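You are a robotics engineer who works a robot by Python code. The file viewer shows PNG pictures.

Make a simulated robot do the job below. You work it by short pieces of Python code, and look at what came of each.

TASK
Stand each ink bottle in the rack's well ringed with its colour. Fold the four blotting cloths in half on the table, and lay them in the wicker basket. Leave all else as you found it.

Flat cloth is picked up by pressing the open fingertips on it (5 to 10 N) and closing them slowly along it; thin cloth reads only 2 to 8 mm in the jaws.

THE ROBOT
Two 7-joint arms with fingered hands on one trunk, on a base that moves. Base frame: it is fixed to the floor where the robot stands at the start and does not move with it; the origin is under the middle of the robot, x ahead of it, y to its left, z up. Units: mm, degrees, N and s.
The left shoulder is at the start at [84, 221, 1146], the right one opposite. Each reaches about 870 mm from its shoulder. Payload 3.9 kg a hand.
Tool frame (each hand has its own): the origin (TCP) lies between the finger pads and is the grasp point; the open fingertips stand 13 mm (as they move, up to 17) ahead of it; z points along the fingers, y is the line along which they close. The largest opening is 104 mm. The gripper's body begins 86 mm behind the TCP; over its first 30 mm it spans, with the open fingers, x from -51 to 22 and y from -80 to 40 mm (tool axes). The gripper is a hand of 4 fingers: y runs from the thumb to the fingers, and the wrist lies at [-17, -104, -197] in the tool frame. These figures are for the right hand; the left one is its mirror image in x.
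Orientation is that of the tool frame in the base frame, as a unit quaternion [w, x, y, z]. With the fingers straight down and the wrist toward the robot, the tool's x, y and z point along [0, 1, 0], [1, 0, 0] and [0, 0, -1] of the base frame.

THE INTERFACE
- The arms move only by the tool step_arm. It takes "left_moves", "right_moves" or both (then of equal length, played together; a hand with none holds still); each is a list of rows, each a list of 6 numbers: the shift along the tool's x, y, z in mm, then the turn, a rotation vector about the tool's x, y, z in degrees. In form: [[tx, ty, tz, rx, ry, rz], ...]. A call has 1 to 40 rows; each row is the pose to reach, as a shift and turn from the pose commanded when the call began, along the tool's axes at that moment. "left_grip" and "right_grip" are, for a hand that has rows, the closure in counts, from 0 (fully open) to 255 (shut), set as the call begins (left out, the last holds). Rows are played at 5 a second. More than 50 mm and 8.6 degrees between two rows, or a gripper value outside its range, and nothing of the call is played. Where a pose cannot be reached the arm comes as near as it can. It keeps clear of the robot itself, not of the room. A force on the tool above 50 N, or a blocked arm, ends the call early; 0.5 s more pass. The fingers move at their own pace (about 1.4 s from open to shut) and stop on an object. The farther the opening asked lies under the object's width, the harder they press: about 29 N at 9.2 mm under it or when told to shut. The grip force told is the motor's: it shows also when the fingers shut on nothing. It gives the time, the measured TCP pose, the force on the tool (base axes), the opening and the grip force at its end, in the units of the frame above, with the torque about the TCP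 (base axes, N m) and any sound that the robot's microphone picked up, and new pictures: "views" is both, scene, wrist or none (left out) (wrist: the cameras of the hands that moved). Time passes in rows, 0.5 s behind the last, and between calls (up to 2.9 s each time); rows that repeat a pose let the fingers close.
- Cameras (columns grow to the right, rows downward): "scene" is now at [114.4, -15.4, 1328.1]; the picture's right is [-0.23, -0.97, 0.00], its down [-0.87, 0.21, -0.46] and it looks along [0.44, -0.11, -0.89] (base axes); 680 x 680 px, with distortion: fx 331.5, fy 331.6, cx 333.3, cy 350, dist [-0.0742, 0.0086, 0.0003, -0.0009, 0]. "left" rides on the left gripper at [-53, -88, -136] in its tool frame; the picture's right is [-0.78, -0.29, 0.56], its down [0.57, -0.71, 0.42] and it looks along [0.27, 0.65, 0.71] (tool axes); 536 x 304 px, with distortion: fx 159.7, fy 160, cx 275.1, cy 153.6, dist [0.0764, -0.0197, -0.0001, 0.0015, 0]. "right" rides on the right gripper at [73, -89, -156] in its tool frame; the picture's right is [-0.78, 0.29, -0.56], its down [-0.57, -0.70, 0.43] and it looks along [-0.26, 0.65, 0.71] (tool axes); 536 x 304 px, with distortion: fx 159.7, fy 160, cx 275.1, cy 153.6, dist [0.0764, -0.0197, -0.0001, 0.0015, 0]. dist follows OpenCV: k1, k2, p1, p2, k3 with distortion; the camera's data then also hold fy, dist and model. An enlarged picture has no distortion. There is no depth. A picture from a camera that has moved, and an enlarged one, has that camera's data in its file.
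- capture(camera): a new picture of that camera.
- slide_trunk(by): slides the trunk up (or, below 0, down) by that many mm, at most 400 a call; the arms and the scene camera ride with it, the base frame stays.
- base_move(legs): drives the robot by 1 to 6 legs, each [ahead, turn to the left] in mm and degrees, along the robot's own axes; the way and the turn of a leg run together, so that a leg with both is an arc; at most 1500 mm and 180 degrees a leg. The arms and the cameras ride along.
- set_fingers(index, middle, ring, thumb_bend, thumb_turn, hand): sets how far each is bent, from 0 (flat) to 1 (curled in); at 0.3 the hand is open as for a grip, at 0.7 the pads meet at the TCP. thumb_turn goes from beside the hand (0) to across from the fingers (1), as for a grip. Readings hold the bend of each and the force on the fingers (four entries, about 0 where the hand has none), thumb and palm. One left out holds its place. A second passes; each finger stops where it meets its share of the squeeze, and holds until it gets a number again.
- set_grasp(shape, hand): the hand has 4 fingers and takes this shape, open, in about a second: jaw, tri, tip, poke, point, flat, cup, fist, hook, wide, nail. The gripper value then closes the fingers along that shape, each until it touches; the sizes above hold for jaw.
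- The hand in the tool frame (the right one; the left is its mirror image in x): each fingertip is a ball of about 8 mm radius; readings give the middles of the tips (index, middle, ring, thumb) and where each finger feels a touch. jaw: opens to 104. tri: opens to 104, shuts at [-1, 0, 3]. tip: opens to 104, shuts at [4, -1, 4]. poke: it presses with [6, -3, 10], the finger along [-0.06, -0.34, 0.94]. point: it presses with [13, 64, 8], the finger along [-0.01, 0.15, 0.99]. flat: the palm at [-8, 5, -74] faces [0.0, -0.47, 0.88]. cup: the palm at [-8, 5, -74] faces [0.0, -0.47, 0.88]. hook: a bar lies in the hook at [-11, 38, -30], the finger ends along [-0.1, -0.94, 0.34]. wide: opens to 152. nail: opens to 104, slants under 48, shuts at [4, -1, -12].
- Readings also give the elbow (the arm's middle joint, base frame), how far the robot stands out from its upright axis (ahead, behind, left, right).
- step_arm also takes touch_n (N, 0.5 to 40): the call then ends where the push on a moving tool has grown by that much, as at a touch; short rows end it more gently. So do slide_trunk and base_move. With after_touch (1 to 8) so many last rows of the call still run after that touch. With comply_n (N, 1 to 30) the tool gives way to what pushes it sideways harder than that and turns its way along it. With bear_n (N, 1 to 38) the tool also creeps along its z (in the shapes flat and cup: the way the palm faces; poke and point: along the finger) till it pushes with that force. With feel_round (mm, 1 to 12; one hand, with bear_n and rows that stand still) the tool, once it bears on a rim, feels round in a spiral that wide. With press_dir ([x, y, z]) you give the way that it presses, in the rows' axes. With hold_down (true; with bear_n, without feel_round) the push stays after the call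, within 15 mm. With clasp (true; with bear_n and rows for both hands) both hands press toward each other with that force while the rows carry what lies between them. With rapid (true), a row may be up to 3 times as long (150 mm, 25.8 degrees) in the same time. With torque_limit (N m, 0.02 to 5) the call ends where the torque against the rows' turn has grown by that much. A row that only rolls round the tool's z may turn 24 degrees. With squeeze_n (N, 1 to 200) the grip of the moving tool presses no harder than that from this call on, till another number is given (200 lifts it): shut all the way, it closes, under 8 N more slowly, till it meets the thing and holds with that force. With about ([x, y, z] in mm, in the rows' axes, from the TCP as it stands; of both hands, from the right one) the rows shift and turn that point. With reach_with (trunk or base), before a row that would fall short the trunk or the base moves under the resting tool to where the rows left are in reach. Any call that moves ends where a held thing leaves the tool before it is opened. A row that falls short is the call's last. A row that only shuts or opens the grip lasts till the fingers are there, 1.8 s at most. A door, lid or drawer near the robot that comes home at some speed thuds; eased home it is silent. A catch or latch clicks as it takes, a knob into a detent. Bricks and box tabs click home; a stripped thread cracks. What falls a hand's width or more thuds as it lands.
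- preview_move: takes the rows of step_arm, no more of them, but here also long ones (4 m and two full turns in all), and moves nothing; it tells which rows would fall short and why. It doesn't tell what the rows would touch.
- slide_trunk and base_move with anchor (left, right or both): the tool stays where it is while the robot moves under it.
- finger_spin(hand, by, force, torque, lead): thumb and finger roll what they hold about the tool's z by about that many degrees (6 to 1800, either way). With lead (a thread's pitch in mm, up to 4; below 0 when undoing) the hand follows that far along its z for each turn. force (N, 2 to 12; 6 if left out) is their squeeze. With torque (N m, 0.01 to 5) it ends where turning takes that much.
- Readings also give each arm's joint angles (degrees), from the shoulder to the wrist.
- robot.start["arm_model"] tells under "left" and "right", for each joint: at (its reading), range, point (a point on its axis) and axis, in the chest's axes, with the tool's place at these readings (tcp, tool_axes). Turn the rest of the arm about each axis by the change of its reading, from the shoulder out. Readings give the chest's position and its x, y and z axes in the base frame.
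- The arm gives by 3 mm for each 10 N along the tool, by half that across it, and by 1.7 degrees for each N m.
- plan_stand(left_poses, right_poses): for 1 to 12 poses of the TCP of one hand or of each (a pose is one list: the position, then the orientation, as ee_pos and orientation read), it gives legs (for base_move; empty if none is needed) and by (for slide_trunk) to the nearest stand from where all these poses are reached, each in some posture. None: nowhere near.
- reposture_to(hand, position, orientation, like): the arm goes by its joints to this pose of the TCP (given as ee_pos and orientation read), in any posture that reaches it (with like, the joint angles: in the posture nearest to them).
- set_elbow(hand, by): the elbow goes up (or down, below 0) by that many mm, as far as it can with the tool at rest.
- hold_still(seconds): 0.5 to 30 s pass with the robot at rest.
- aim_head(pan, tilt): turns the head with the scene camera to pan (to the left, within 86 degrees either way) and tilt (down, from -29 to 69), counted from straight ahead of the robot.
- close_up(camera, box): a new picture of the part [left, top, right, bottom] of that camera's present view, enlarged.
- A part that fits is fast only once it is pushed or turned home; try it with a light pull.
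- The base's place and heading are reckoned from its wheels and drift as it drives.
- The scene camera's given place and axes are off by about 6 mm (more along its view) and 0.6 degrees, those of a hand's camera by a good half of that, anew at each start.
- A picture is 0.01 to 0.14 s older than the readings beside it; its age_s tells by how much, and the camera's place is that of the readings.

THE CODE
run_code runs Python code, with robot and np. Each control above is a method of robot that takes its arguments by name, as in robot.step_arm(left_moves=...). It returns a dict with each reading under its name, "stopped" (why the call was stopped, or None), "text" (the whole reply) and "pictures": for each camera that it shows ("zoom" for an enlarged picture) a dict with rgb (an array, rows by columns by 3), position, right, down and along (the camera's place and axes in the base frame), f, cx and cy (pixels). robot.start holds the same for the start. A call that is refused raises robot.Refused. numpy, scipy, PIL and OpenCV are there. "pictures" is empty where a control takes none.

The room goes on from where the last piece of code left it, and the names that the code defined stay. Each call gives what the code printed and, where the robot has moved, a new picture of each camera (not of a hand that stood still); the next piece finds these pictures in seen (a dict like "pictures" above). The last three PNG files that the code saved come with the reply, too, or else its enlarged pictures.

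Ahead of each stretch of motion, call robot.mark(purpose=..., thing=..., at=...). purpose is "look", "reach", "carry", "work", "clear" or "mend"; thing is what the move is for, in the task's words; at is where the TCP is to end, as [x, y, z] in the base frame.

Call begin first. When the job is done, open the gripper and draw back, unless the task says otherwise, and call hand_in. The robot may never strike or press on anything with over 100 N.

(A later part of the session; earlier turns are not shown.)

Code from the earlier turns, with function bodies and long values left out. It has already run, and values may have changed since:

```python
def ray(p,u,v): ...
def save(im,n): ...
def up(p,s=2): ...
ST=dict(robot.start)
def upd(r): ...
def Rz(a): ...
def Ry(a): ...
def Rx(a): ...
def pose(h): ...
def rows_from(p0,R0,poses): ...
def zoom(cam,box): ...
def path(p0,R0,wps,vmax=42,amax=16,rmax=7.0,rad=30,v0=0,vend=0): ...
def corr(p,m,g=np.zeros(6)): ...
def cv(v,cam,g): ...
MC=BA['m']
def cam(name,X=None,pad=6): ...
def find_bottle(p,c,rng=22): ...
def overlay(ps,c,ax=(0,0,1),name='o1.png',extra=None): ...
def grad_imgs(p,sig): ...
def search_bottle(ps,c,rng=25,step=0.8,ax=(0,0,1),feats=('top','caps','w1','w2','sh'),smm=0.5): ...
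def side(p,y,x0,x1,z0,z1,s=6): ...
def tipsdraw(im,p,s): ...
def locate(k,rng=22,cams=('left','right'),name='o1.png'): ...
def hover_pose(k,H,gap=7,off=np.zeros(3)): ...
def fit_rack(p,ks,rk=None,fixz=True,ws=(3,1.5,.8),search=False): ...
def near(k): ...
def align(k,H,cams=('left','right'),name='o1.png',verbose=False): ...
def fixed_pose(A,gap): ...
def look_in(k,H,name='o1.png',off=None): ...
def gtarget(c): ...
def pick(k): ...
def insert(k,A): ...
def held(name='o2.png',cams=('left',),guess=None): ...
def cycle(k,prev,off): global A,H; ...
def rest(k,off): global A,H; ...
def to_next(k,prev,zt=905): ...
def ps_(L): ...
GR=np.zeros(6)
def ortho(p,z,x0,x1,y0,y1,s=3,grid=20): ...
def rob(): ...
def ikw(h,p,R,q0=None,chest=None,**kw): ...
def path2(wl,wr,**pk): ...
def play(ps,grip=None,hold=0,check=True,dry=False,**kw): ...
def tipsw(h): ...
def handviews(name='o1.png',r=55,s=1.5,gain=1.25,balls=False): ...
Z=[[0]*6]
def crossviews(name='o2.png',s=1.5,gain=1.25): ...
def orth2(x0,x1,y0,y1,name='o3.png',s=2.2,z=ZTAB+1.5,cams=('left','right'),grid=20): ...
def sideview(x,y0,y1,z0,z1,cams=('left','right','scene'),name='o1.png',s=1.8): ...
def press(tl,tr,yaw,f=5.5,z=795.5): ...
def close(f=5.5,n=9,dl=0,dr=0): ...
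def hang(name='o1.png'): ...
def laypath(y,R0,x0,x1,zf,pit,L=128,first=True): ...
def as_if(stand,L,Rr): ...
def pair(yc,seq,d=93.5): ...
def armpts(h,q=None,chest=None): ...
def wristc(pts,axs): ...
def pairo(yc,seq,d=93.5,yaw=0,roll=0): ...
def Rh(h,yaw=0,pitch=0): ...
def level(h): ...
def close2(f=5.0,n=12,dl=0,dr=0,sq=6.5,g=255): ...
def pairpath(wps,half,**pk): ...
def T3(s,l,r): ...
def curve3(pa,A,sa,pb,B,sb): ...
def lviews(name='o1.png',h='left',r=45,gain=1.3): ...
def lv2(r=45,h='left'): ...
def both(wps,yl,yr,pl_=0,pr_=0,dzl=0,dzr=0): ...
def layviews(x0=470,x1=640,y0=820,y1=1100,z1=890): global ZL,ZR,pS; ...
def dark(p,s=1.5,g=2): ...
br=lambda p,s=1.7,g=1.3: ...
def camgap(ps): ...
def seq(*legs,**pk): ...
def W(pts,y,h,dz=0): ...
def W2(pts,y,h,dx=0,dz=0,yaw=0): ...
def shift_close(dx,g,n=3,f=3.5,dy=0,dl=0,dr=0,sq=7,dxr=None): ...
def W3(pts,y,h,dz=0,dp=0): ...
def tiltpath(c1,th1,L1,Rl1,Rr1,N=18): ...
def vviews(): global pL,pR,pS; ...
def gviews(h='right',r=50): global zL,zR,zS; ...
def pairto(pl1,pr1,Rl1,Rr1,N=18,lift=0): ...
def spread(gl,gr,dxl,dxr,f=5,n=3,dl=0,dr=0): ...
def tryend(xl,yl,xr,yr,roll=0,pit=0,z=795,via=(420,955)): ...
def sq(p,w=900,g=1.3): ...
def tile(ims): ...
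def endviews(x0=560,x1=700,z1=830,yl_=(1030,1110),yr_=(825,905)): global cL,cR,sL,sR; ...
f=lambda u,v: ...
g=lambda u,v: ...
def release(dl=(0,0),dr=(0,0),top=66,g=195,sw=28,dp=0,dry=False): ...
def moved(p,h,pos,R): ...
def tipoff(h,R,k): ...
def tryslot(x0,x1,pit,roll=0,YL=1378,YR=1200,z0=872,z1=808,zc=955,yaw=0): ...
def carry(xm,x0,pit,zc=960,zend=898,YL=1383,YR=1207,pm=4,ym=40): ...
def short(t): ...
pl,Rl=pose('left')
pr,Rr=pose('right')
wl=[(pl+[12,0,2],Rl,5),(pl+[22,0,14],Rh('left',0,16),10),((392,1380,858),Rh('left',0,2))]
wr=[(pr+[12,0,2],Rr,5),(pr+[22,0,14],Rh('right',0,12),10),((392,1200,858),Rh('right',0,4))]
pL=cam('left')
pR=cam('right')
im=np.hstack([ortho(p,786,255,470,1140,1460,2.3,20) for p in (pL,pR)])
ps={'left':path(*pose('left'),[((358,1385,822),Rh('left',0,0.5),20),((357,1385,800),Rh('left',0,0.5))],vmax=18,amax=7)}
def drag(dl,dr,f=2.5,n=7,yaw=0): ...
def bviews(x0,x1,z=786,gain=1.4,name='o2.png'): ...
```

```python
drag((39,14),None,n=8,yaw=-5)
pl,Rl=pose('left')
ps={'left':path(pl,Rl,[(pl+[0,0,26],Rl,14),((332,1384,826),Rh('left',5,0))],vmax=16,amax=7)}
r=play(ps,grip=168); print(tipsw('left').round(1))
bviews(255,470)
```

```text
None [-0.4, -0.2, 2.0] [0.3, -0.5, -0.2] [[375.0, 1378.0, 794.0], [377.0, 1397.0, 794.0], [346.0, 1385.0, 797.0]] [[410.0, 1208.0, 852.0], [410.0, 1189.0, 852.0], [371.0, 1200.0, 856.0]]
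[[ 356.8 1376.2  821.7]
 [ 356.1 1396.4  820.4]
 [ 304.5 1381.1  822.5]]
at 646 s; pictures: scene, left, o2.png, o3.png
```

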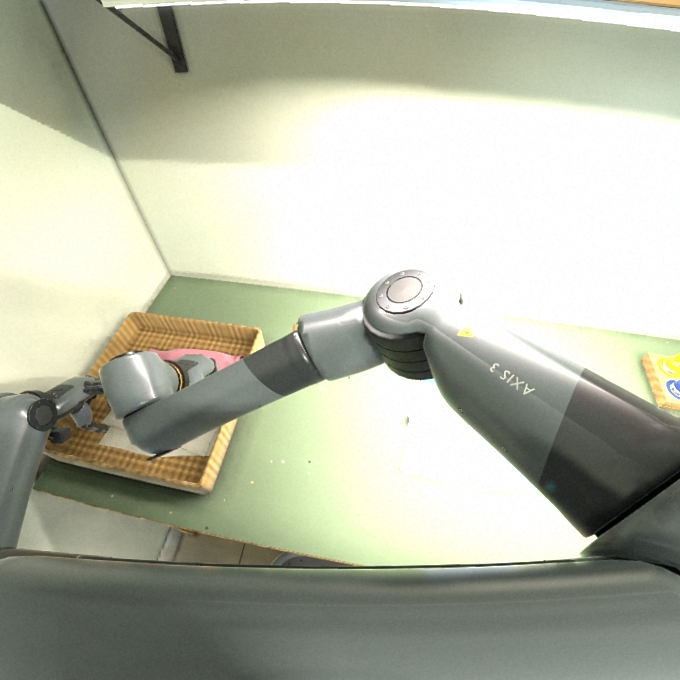

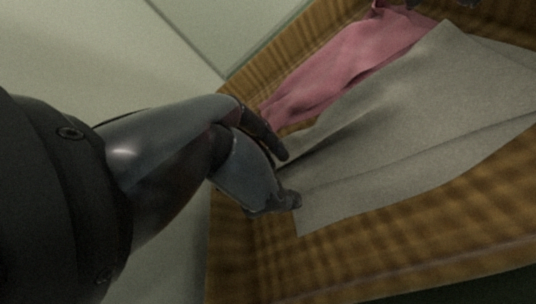

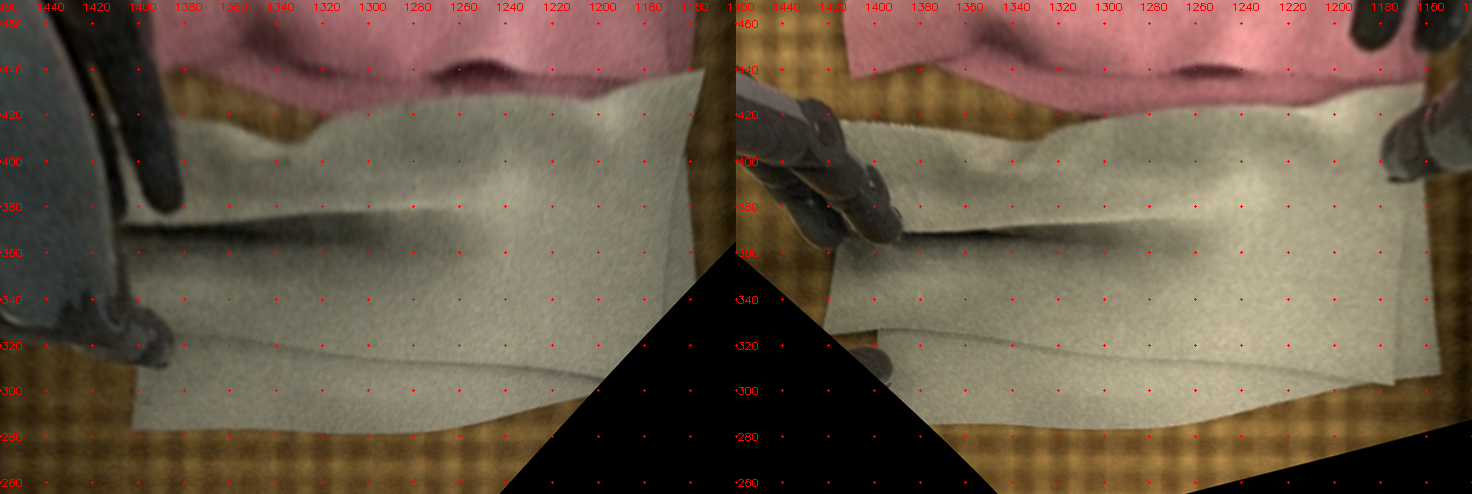

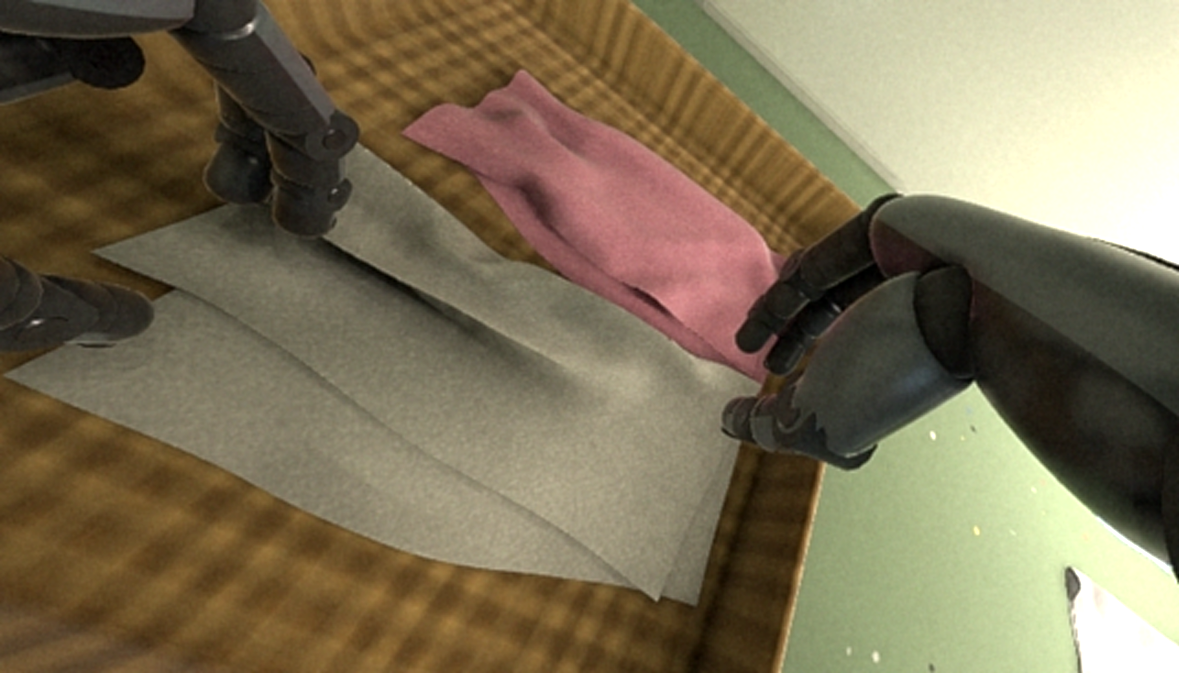

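```python
zr=corr(zoom('right',[0,0,150,90]),MC['right'],GR); print(zr['rgb'].shape)
A=moved(zr,'right',(447.3,879.8,792),Rh('right',0,0.9)); T=np.array([451.2,1059,791.5])
for yy in (0,-8):
  out=[]
  for u,v in ((40,0),(225,135),(232,160),(300,245),(400,340),(470,405),(540,447),(405,150),(503,350)):
    o,d=ray(A,u/1.5,v/1.5); X=o+d*(T[1]+yy-o[1])/d[1]; out.append((X-T).round()[[0,2]].tolist())
  print(yy,out)
pL=cam('left'); pS_=cam('scene')
im=np.hstack([ortho(p,837,200,320,1300,1480,4,10) for p in (pS_,pL)]); save(im,'o1.png')
```

```text
(306, 536, 3)
0 [[-45.0, 50.0], [-38.0, 37.0], [-39.0, 34.0], [-37.0, 23.0], [-32.0, 6.0], [-27.0, -9.0], [-19.0, -24.0], [-22.0, 32.0], [-19.0, -1.0]]
-8 [[-49.0, 56.0], [-43.0, 44.0], [-43.0, 41.0], [-41.0, 31.0], [-36.0, 16.0], [-32.0, 1.0], [-24.0, -13.0], [-28.0, 39.0], [-25.0, 8.0]]
at 646 s; pictures: o1.png
```

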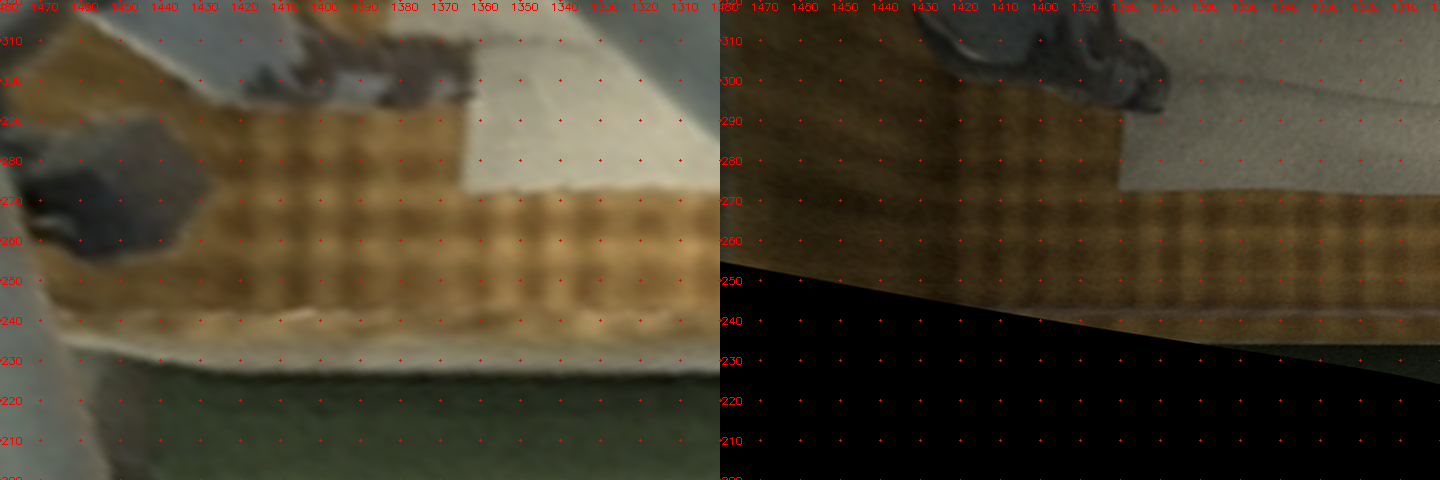

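```python
robot.mark(purpose='mend',thing='cream blotting cloth',at=[300.,1377.,797.])
ps={'left':path(*pose('left'),[((316,1379,812),Rh('left',7,0.8),8),((315,1379,799.5),Rh('left',7,0.8))],vmax=12,amax=6)}
r=play(ps)
r=upd(robot.step_arm(left_moves=Z*4,bear_n=4)); print(level('left'),ST['left_ft_force'],tipsw('left').round(1))
bviews(255,470)
```

```text
2.4 [0.9, -0.1, 3.9] [[ 340.8 1373.   795.1]
 [ 338.  1393.8  795.3]
 [ 288.3 1375.6  796.8]]
at 649 s; pictures: scene, left, o2.png, o3.png
```

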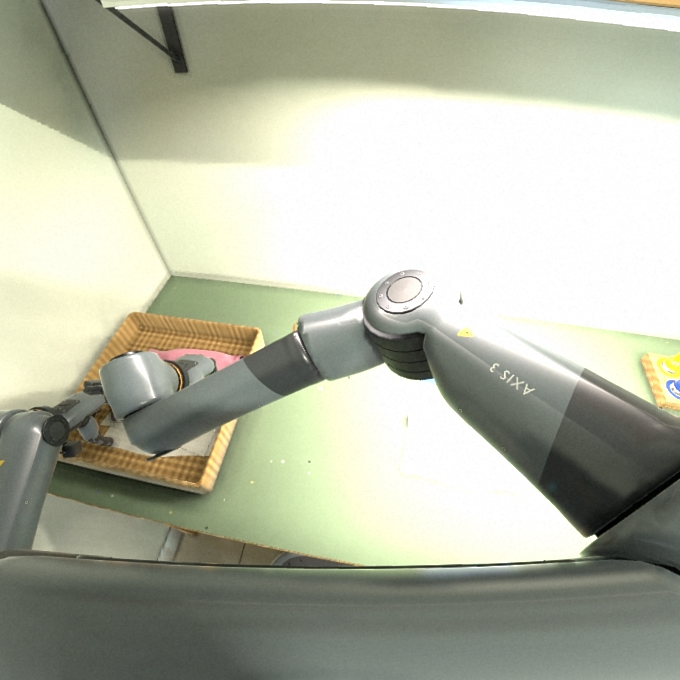

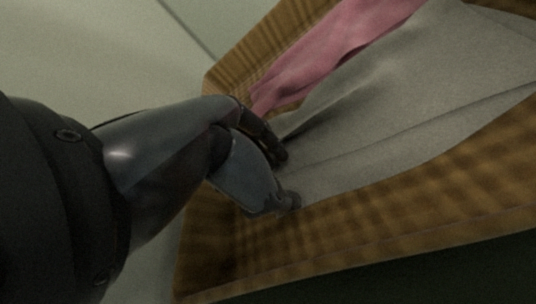

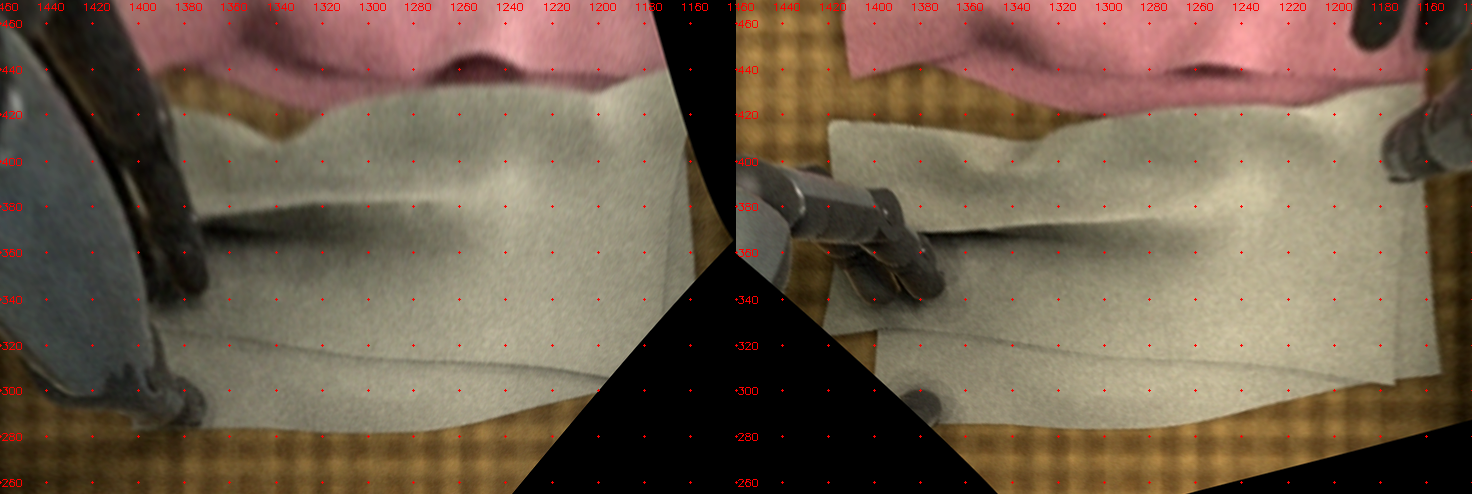

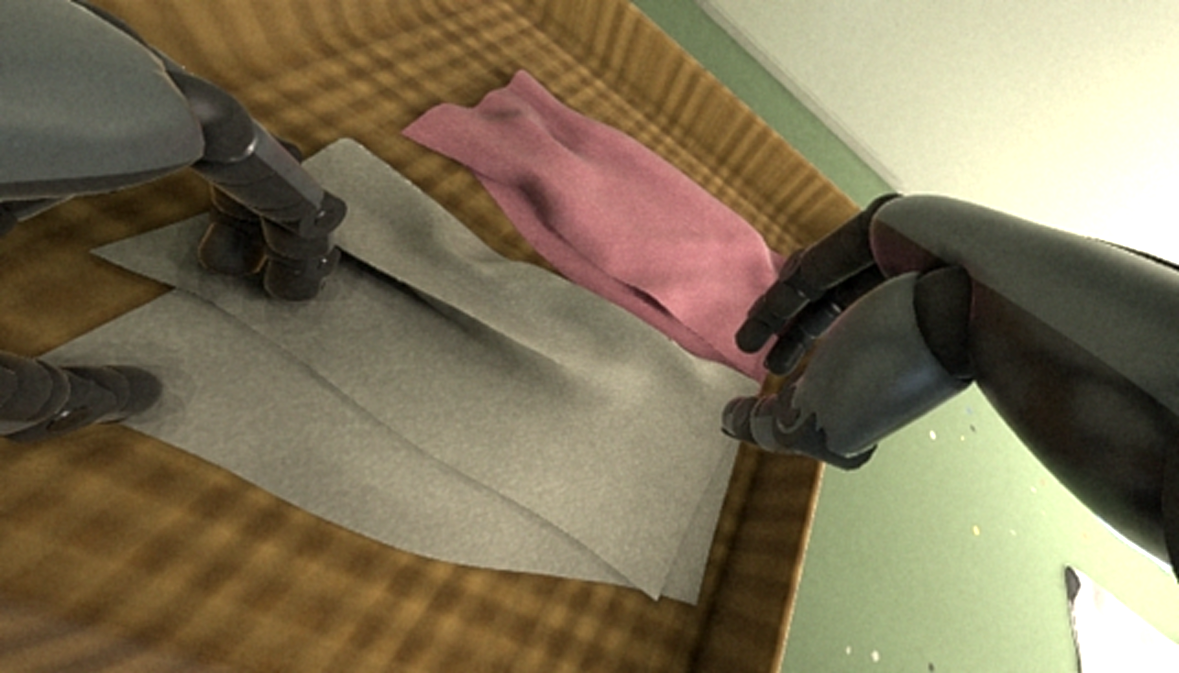

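```python
p0,R0=pose('left'); u=Rz(7)@np.array([-1,0,0.])
r=upd(robot.step_arm(left_moves=rows_from(p0,R0,[(p0+u*d,Ry(-0.4)@R0) for d in (5,10,13.5,14,14)]),bear_n=3.5,left_grip=216,squeeze_n=6))
print(level('left'),ST['left_ft_force'],tipsw('left').round(1))
bviews(255,470)
```

```text
-12.0 [0.3, 0.0, 2.8] [[ 317.2 1371.2  794.1]
 [ 314.5 1389.8  794.9]
 [ 283.8 1375.   795.9]]
at 650 s; pictures: scene, left, o2.png, o3.png
```

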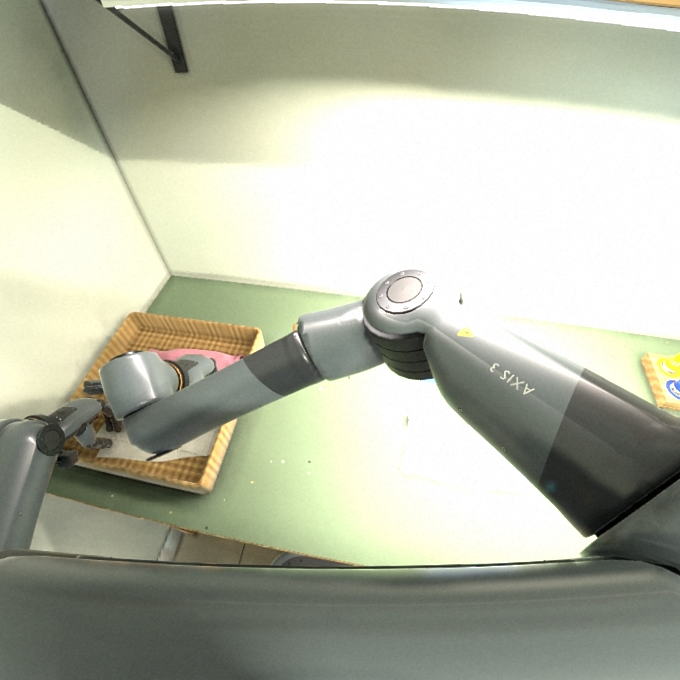

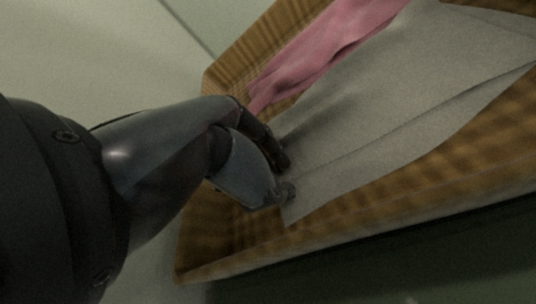

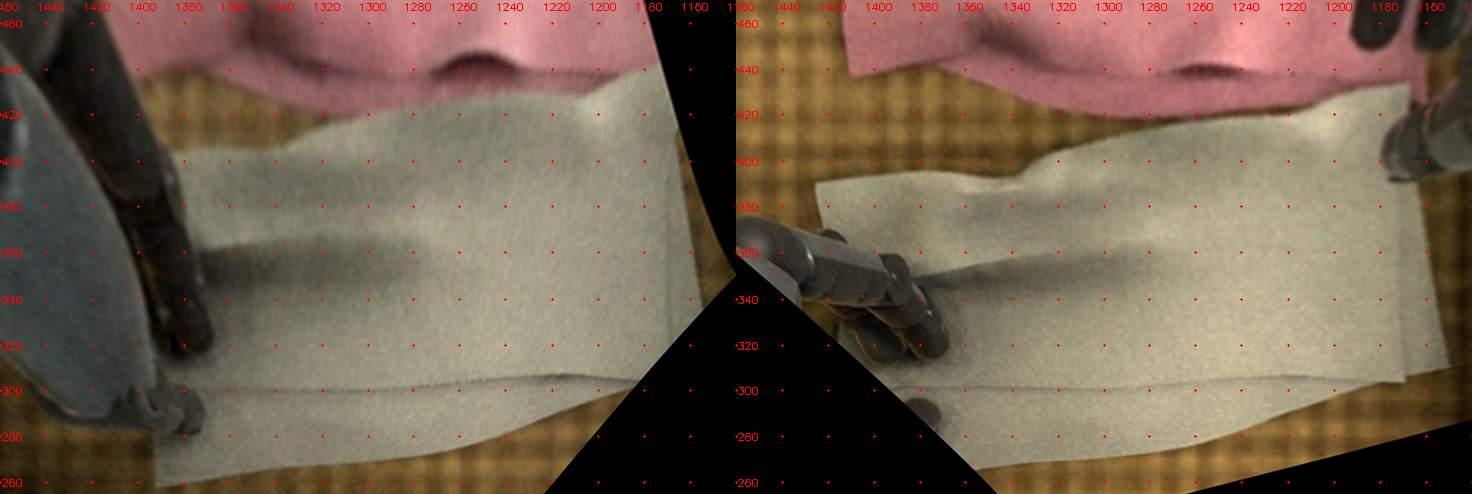

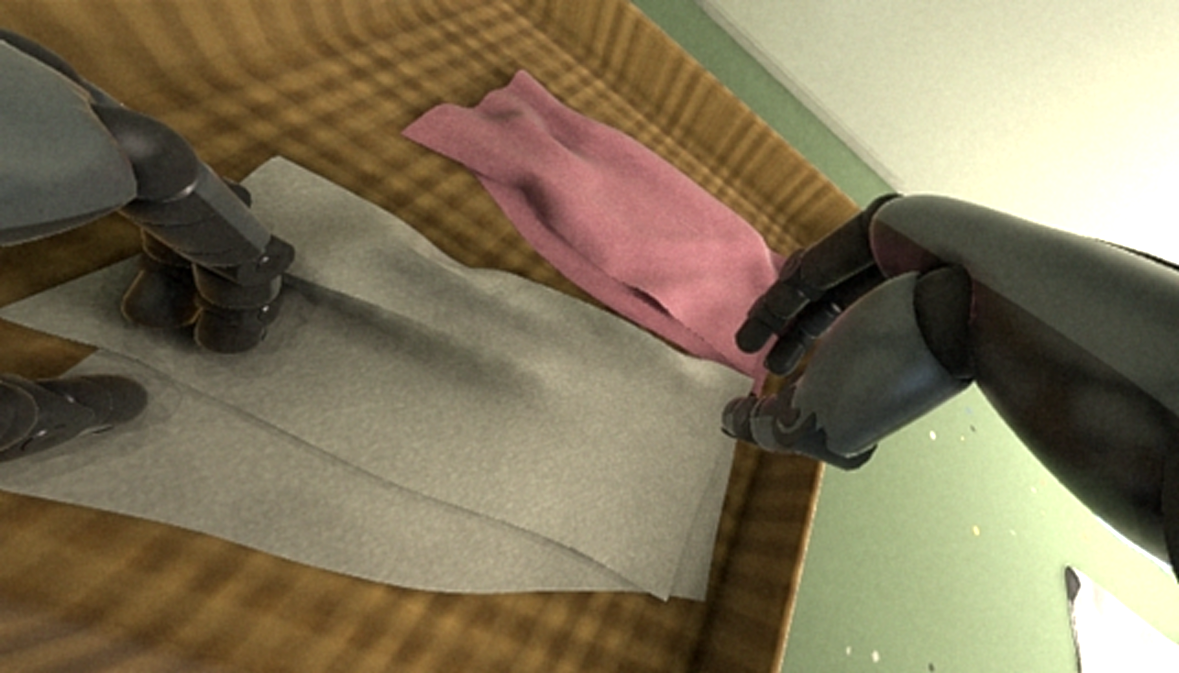

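```python
fm=np.array(ST['right_fingertips'])
for pit,roll in ((18,15),(25,10),(25,20),(15,25),(30,15)):
  for y in (1260,1285):
    R=Rx(roll)@Rh('right',0,pit); tg=np.array([312,y,794.])-R@fm[1]
    t=play({'right':path(*pose('right'),[(tg+[5,-5,35],R,20),(tg,R)],vmax=22,amax=8)},dry=True)
    print(pit,roll,y,tg.round(),short(t)[:120], (tg+fm@R.T)[[0,3]].round().tolist())
```

```text
18 15 1260 [ 295. 1267.  806.] right hand would fall short: row 9, 10 (row 9: the arm would meet the robot's body; short by 8.0 mm and 0.0 degrees; the [[312.0, 1278.0, 799.0], [275.0, 1267.0, 810.0]]
18 15 1285 [ 295. 1292.  806.] right hand would fall short: row 6, 7, 8, 9, 10 (row 6: the arm would meet the robot's body; short by 14.0 mm and 2.0 de [[312.0, 1303.0, 799.0], [275.0, 1292.0, 810.0]]
25 10 1260 [ 297. 1268.  808.] right hand would fall short: row 8, 9, 10 (row 8: the arm would meet the robot's body; short by 17.0 mm and 0.0 degrees; [[312.0, 1278.0, 798.0], [277.0, 1268.0, 813.0]]
25 10 1285 [ 297. 1293.  808.] right hand would fall short: row 5, 6, 7, 8, 9, 10 (row 5: the arm would meet the robot's body; short by 10.0 mm and 2.0 [[312.0, 1303.0, 798.0], [277.0, 1293.0, 813.0]]
25 20 1260 [ 297. 1266.  809.] ok [[312.0, 1277.0, 801.0], [277.0, 1264.0, 814.0]]
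25 20 1285 [ 297. 1291.  809.] right hand would fall short: row 9, 10 (row 9: the arm would meet the robot's body; short by 6.0 mm and 0.0 degrees; the [[312.0, 1302.0, 801.0], [277.0, 1289.0, 814.0]]
15 25 1260 [ 295. 1266.  807.] ok [[312.0, 1277.0, 802.0], [274.0, 1265.0, 809.0]]
15 25 1285 [ 295. 1291.  807.] right hand would fall short: row 9, 10 (row 9: the arm would meet the robot's body; short by 5.0 mm and 0.0 degrees; the [[312.0, 1302.0, 802.0], [274.0, 1290.0, 809.0]]
30 15 1260 [ 298. 1267.  810.] ok [[312.0, 1278.0, 799.0], [278.0, 1265.0, 817.0]]
30 15 1285 [ 298. 1292.  810.] right hand would fall short: row 8, 9, 10 (row 8: the arm would meet the robot's body; short by 18.0 mm and 0.0 degrees; [[312.0, 1303.0, 799.0], [278.0, 1290.0, 817.0]]
at 650 s; pictures: scene
```

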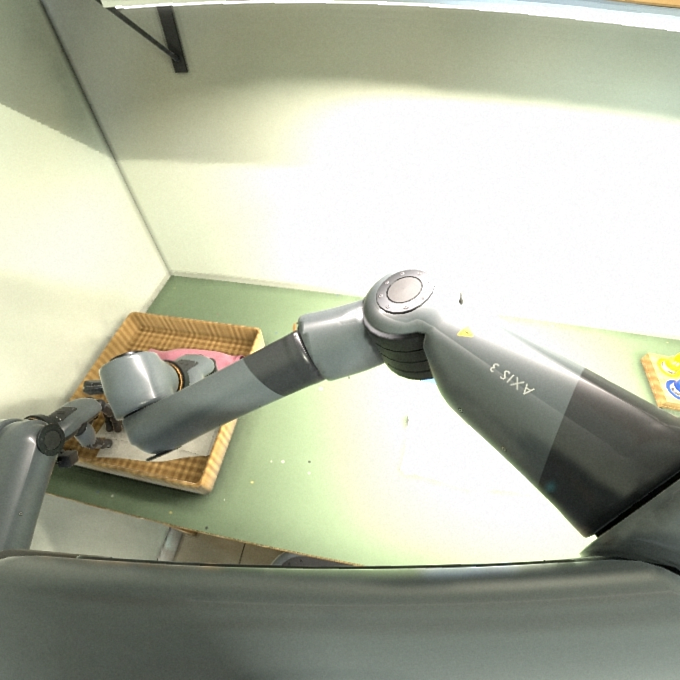

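```python
robot.mark(purpose='mend',thing='cream blotting cloth',at=[326.,1384.,812.])
drag((36,12),None,f=3,n=7,yaw=-4)
pl,Rl=pose('left')
ps={'left':path(pl,Rl,[(pl+[0,0,17],Rl,8),((328,1384,815),Rh('left',7,0))],vmax=12,amax=6)}
r=play(ps,grip=168,squeeze_n=20); print(tipsw('left').round(1))
bviews(255,470)
```

```text
None [-1.0, -0.1, 2.9] [0.4, -0.5, -0.1] [[354.0, 1383.0, 795.0], [353.0, 1401.0, 795.0], [319.0, 1388.0, 796.0]] [[410.0, 1208.0, 852.0], [410.0, 1189.0, 852.0], [371.0, 1200.0, 856.0]]
[[ 354.9 1378.9  810.3]
 [ 352.4 1398.4  809.5]
 [ 302.4 1380.4  811.1]]
at 653 s; pictures: scene, left, o2.png, o3.png
```

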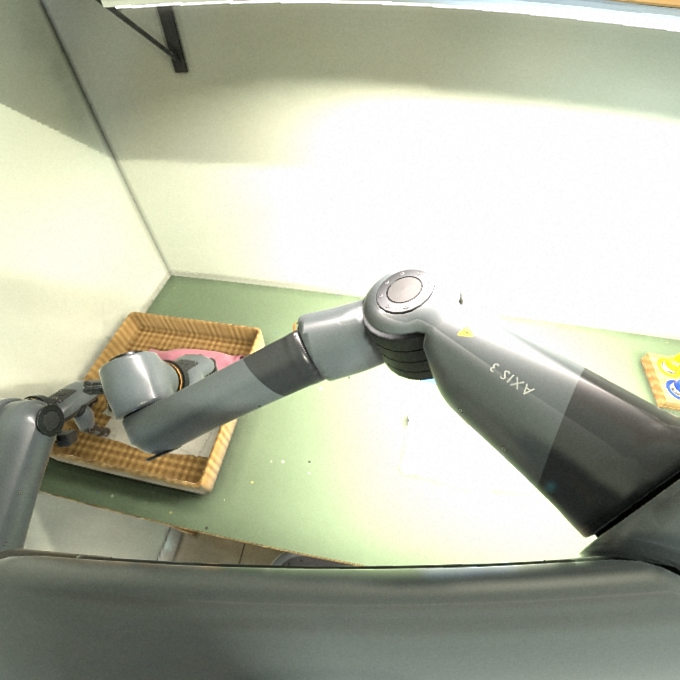

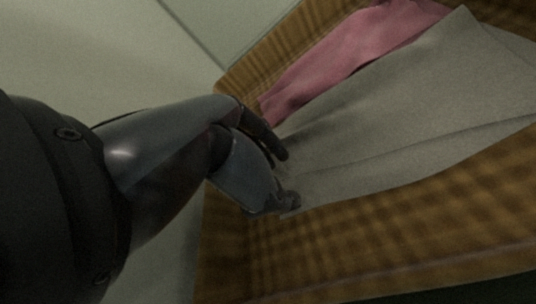

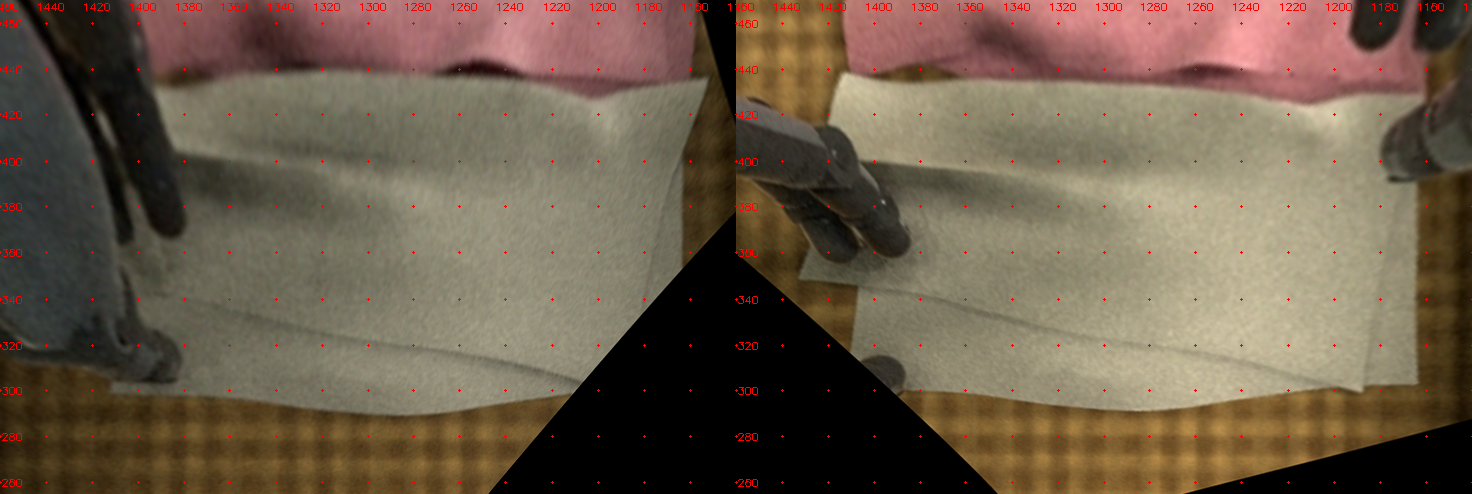

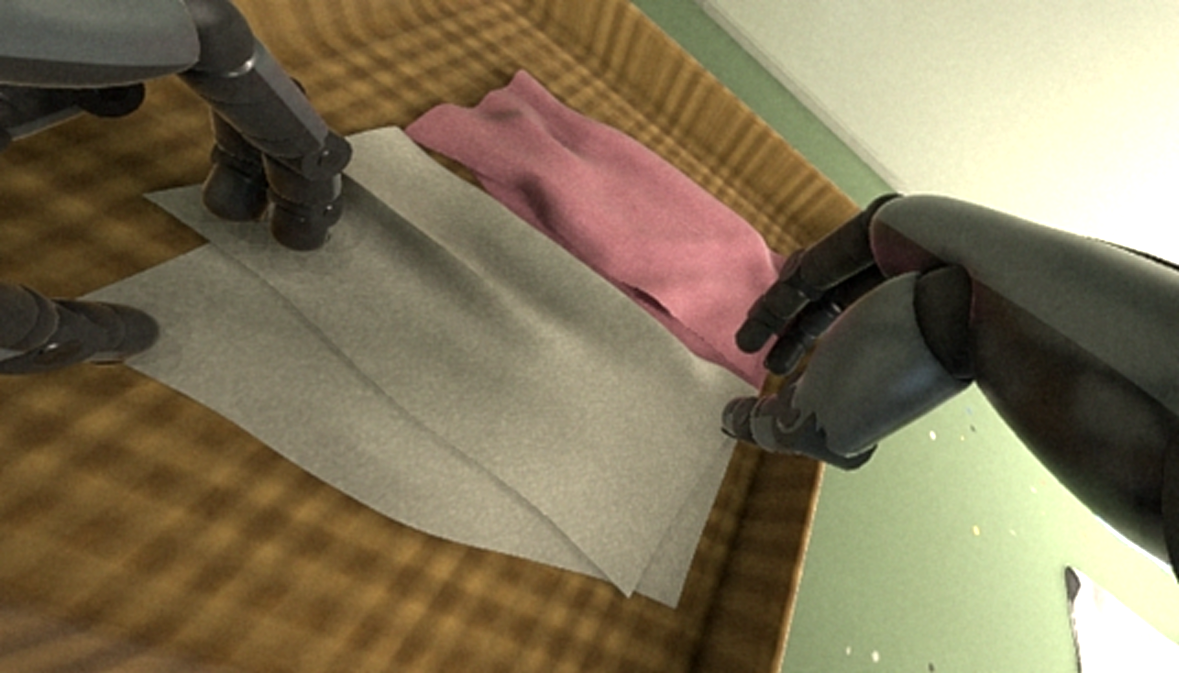

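```python
ps={'left':path(*pose('left'),[((333,1392,799.5),Rh('left',8,-0.3))],vmax=10,amax=6)}
r=play(ps)
r=upd(robot.step_arm(left_moves=Z*5,bear_n=7.5)); print(level('left'),ST['left_ft_force'],ST['left_moment'],tipsw('left').round(1))
bviews(255,470)
```

```text
-0.3 [0.2, 0.4, 7.4] [-0.01, 0.0, -0.02] [[ 359.9 1386.7  793.5]
 [ 356.6 1406.3  794.3]
 [ 307.7 1387.9  795.2]]
at 656 s; pictures: scene, left, o2.png, o3.png
```

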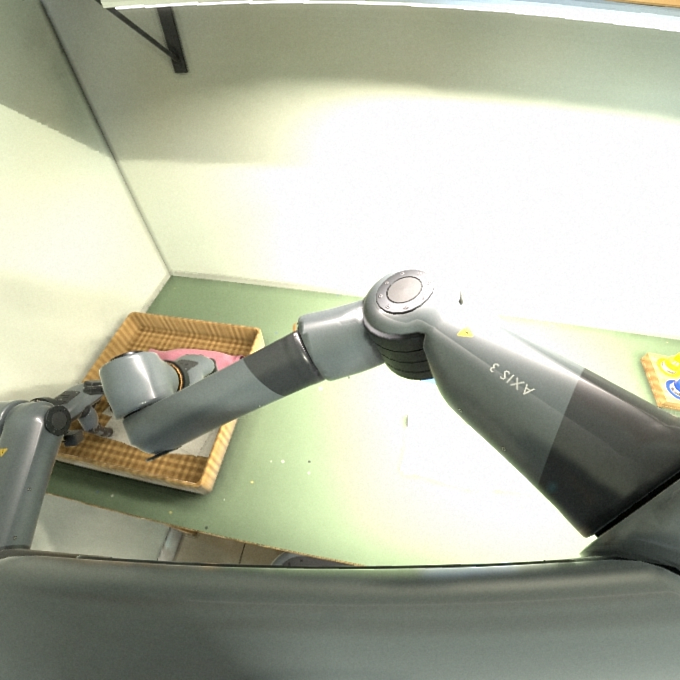

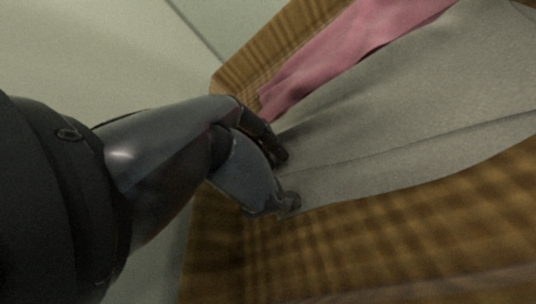

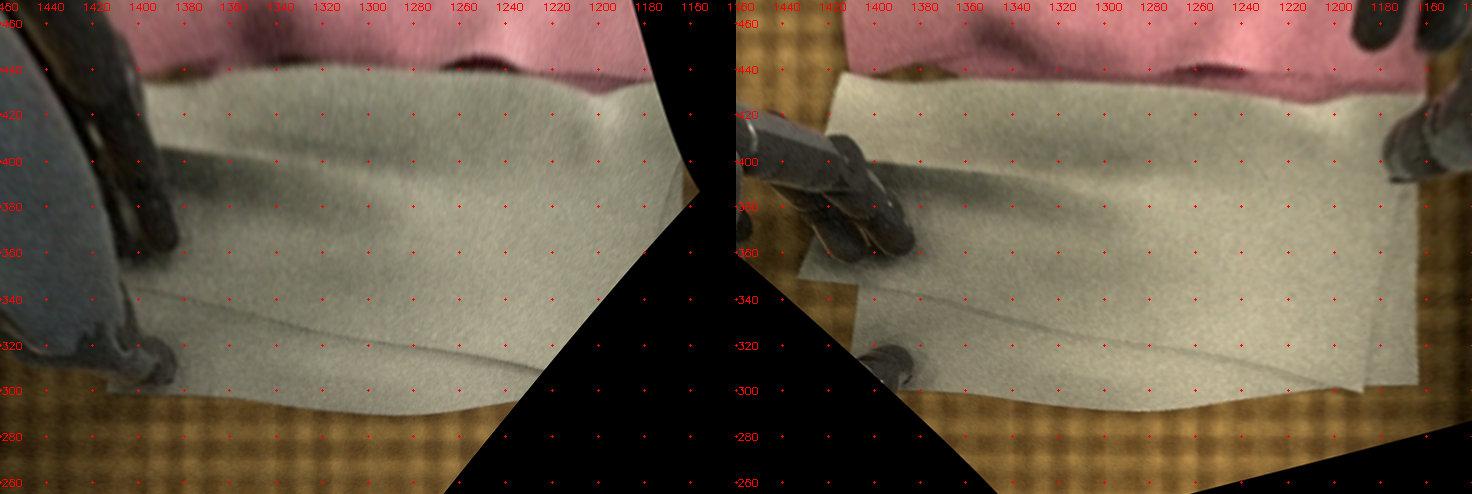

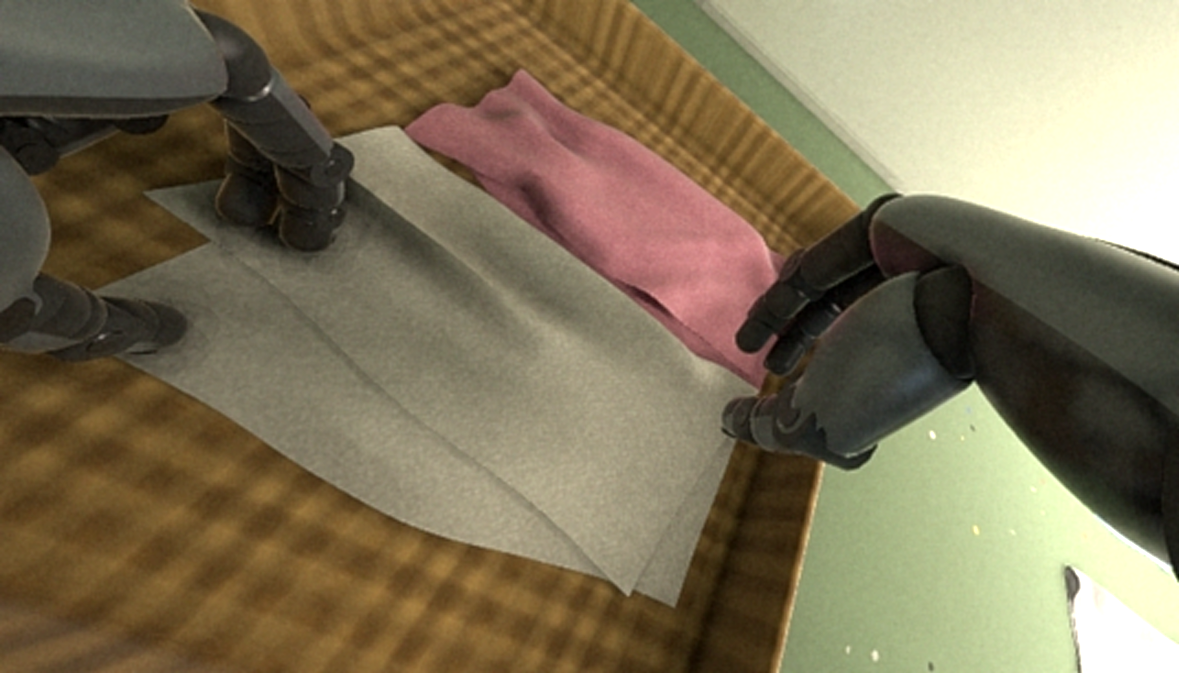

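```python
p0,R0=pose('left')
r=upd(robot.step_arm(left_moves=rows_from(p0,R0,[(p0,Ry(-1.0)@R0)]*2),bear_n=7.5)); print(level('left'),ST['left_ft_force'],ST['left_moment'])
p0,R0=pose('left'); u=Rz(8)@np.array([-1,0,0.])
r=upd(robot.step_arm(left_moves=rows_from(p0,R0,[(p0+u*d,R0) for d in (3,6,7,7)]),bear_n=7.5,left_grip=200,squeeze_n=7))
print(level('left'),ST['left_ft_force'],ST['left_moment'],tipsw('left').round(1))
bviews(255,470)
```

```text
-28.2 [-0.5, -0.1, 7.6] [0.01, 0.22, 0.02]
-0.1 [1.7, -0.3, 5.5] [0.03, -0.02, 0.04] [[ 344.  1384.3  794.5]
 [ 342.6 1404.2  793.6]
 [ 314.8 1388.1  796. ]]
at 658 s; pictures: scene, left, o2.png, o3.png
```

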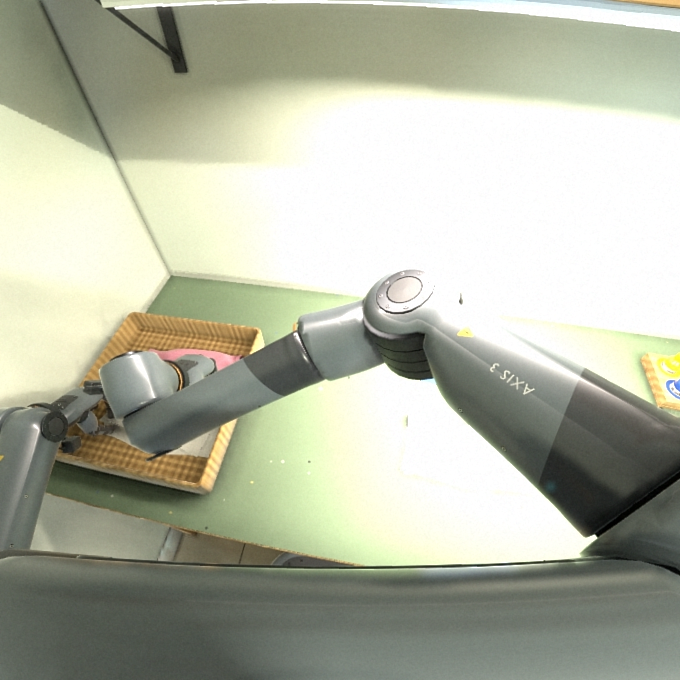

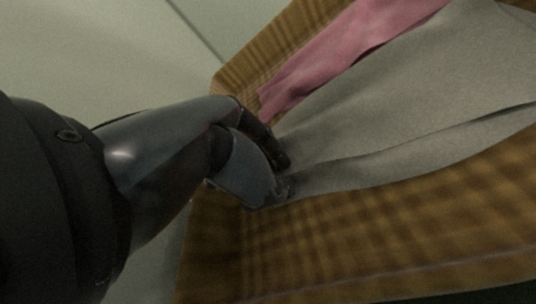

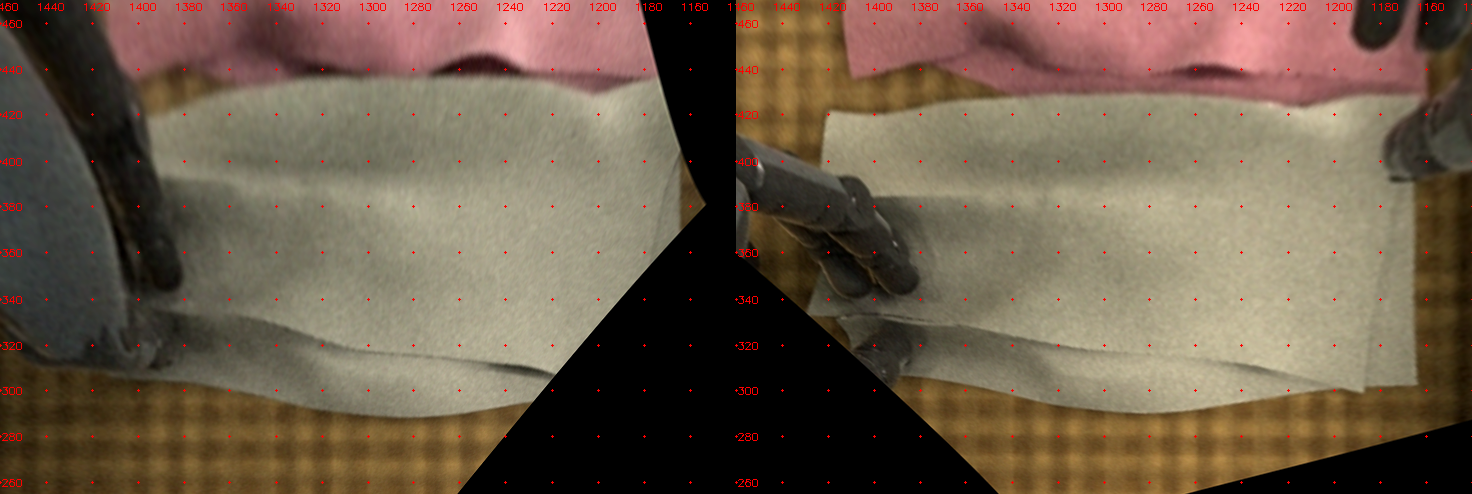

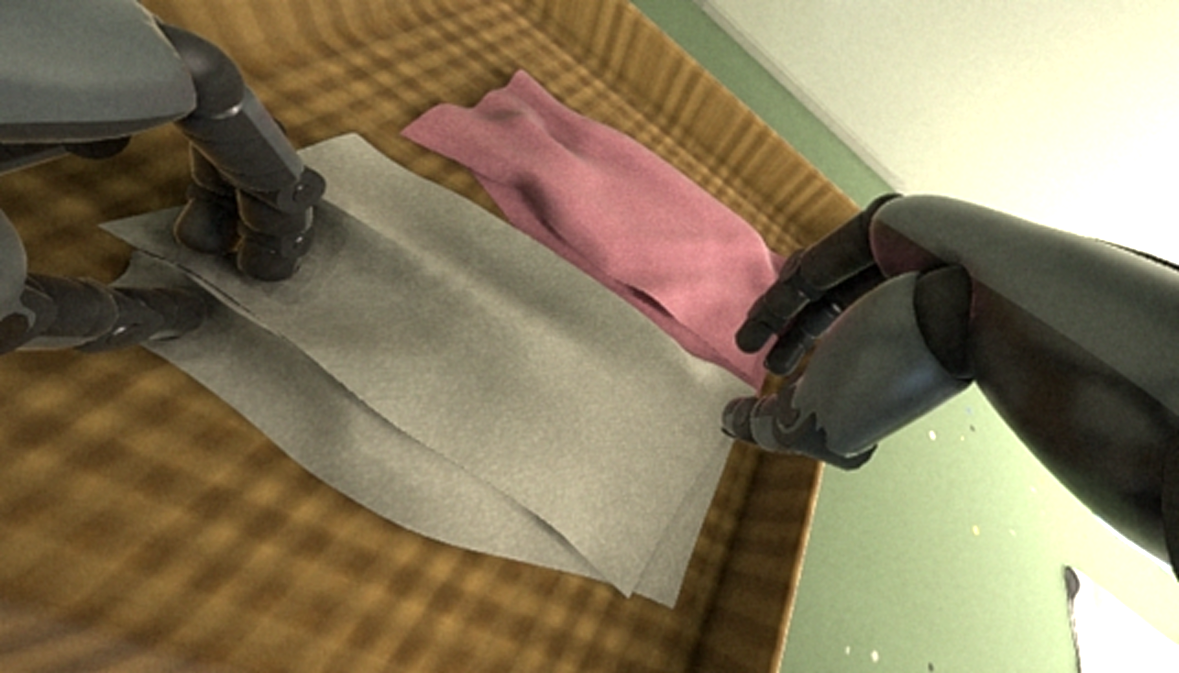

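```python
robot.mark(purpose='mend',thing='cream blotting cloth',at=[322.,1400.,820.])
pl,Rl=pose('left')
ps={'left':path(pl,Rl,[(pl+[0,0,22],Rl,10),((324,1401,822),Rh('left',7,-3))],vmax=12,amax=6)}
r=play(ps)
r=upd(robot.set_fingers(index=0.05,middle=0.45,thumb_bend=0.62,hand='left'))
print(ST['left_bend'],ST['left_fingertips'],tipsw('left').round(1),ST['left_ft_force'],ST['left_moment'])
bviews(255,470)
pL=cam('left'); pR=cam('right'); 
im=np.hstack([ortho(p,786,280,440,1340,1460,4,10) for p in (pL,pR)]); save(np.clip(im*1.7,0,255).astype(np.uint8),'o1.png')
```

```text
[0.48, 0.52, 0.95, 0.61, 1.0] [[-9.8, 35.3, 5.5], [11.4, 31.0, 4.3], [30.2, -6.8, -54.3], [0.1, -20.7, 3.7]] [[ 362.4 1386.3  802.3]
 [ 355.2 1406.7  802.9]
 [ 305.6 1388.3  803. ]] [0.2, 0.0, 0.1] [0.01, 0.03, 0.0]
at 660 s; pictures: scene, left, o2.png, o3.png, o1.png
```

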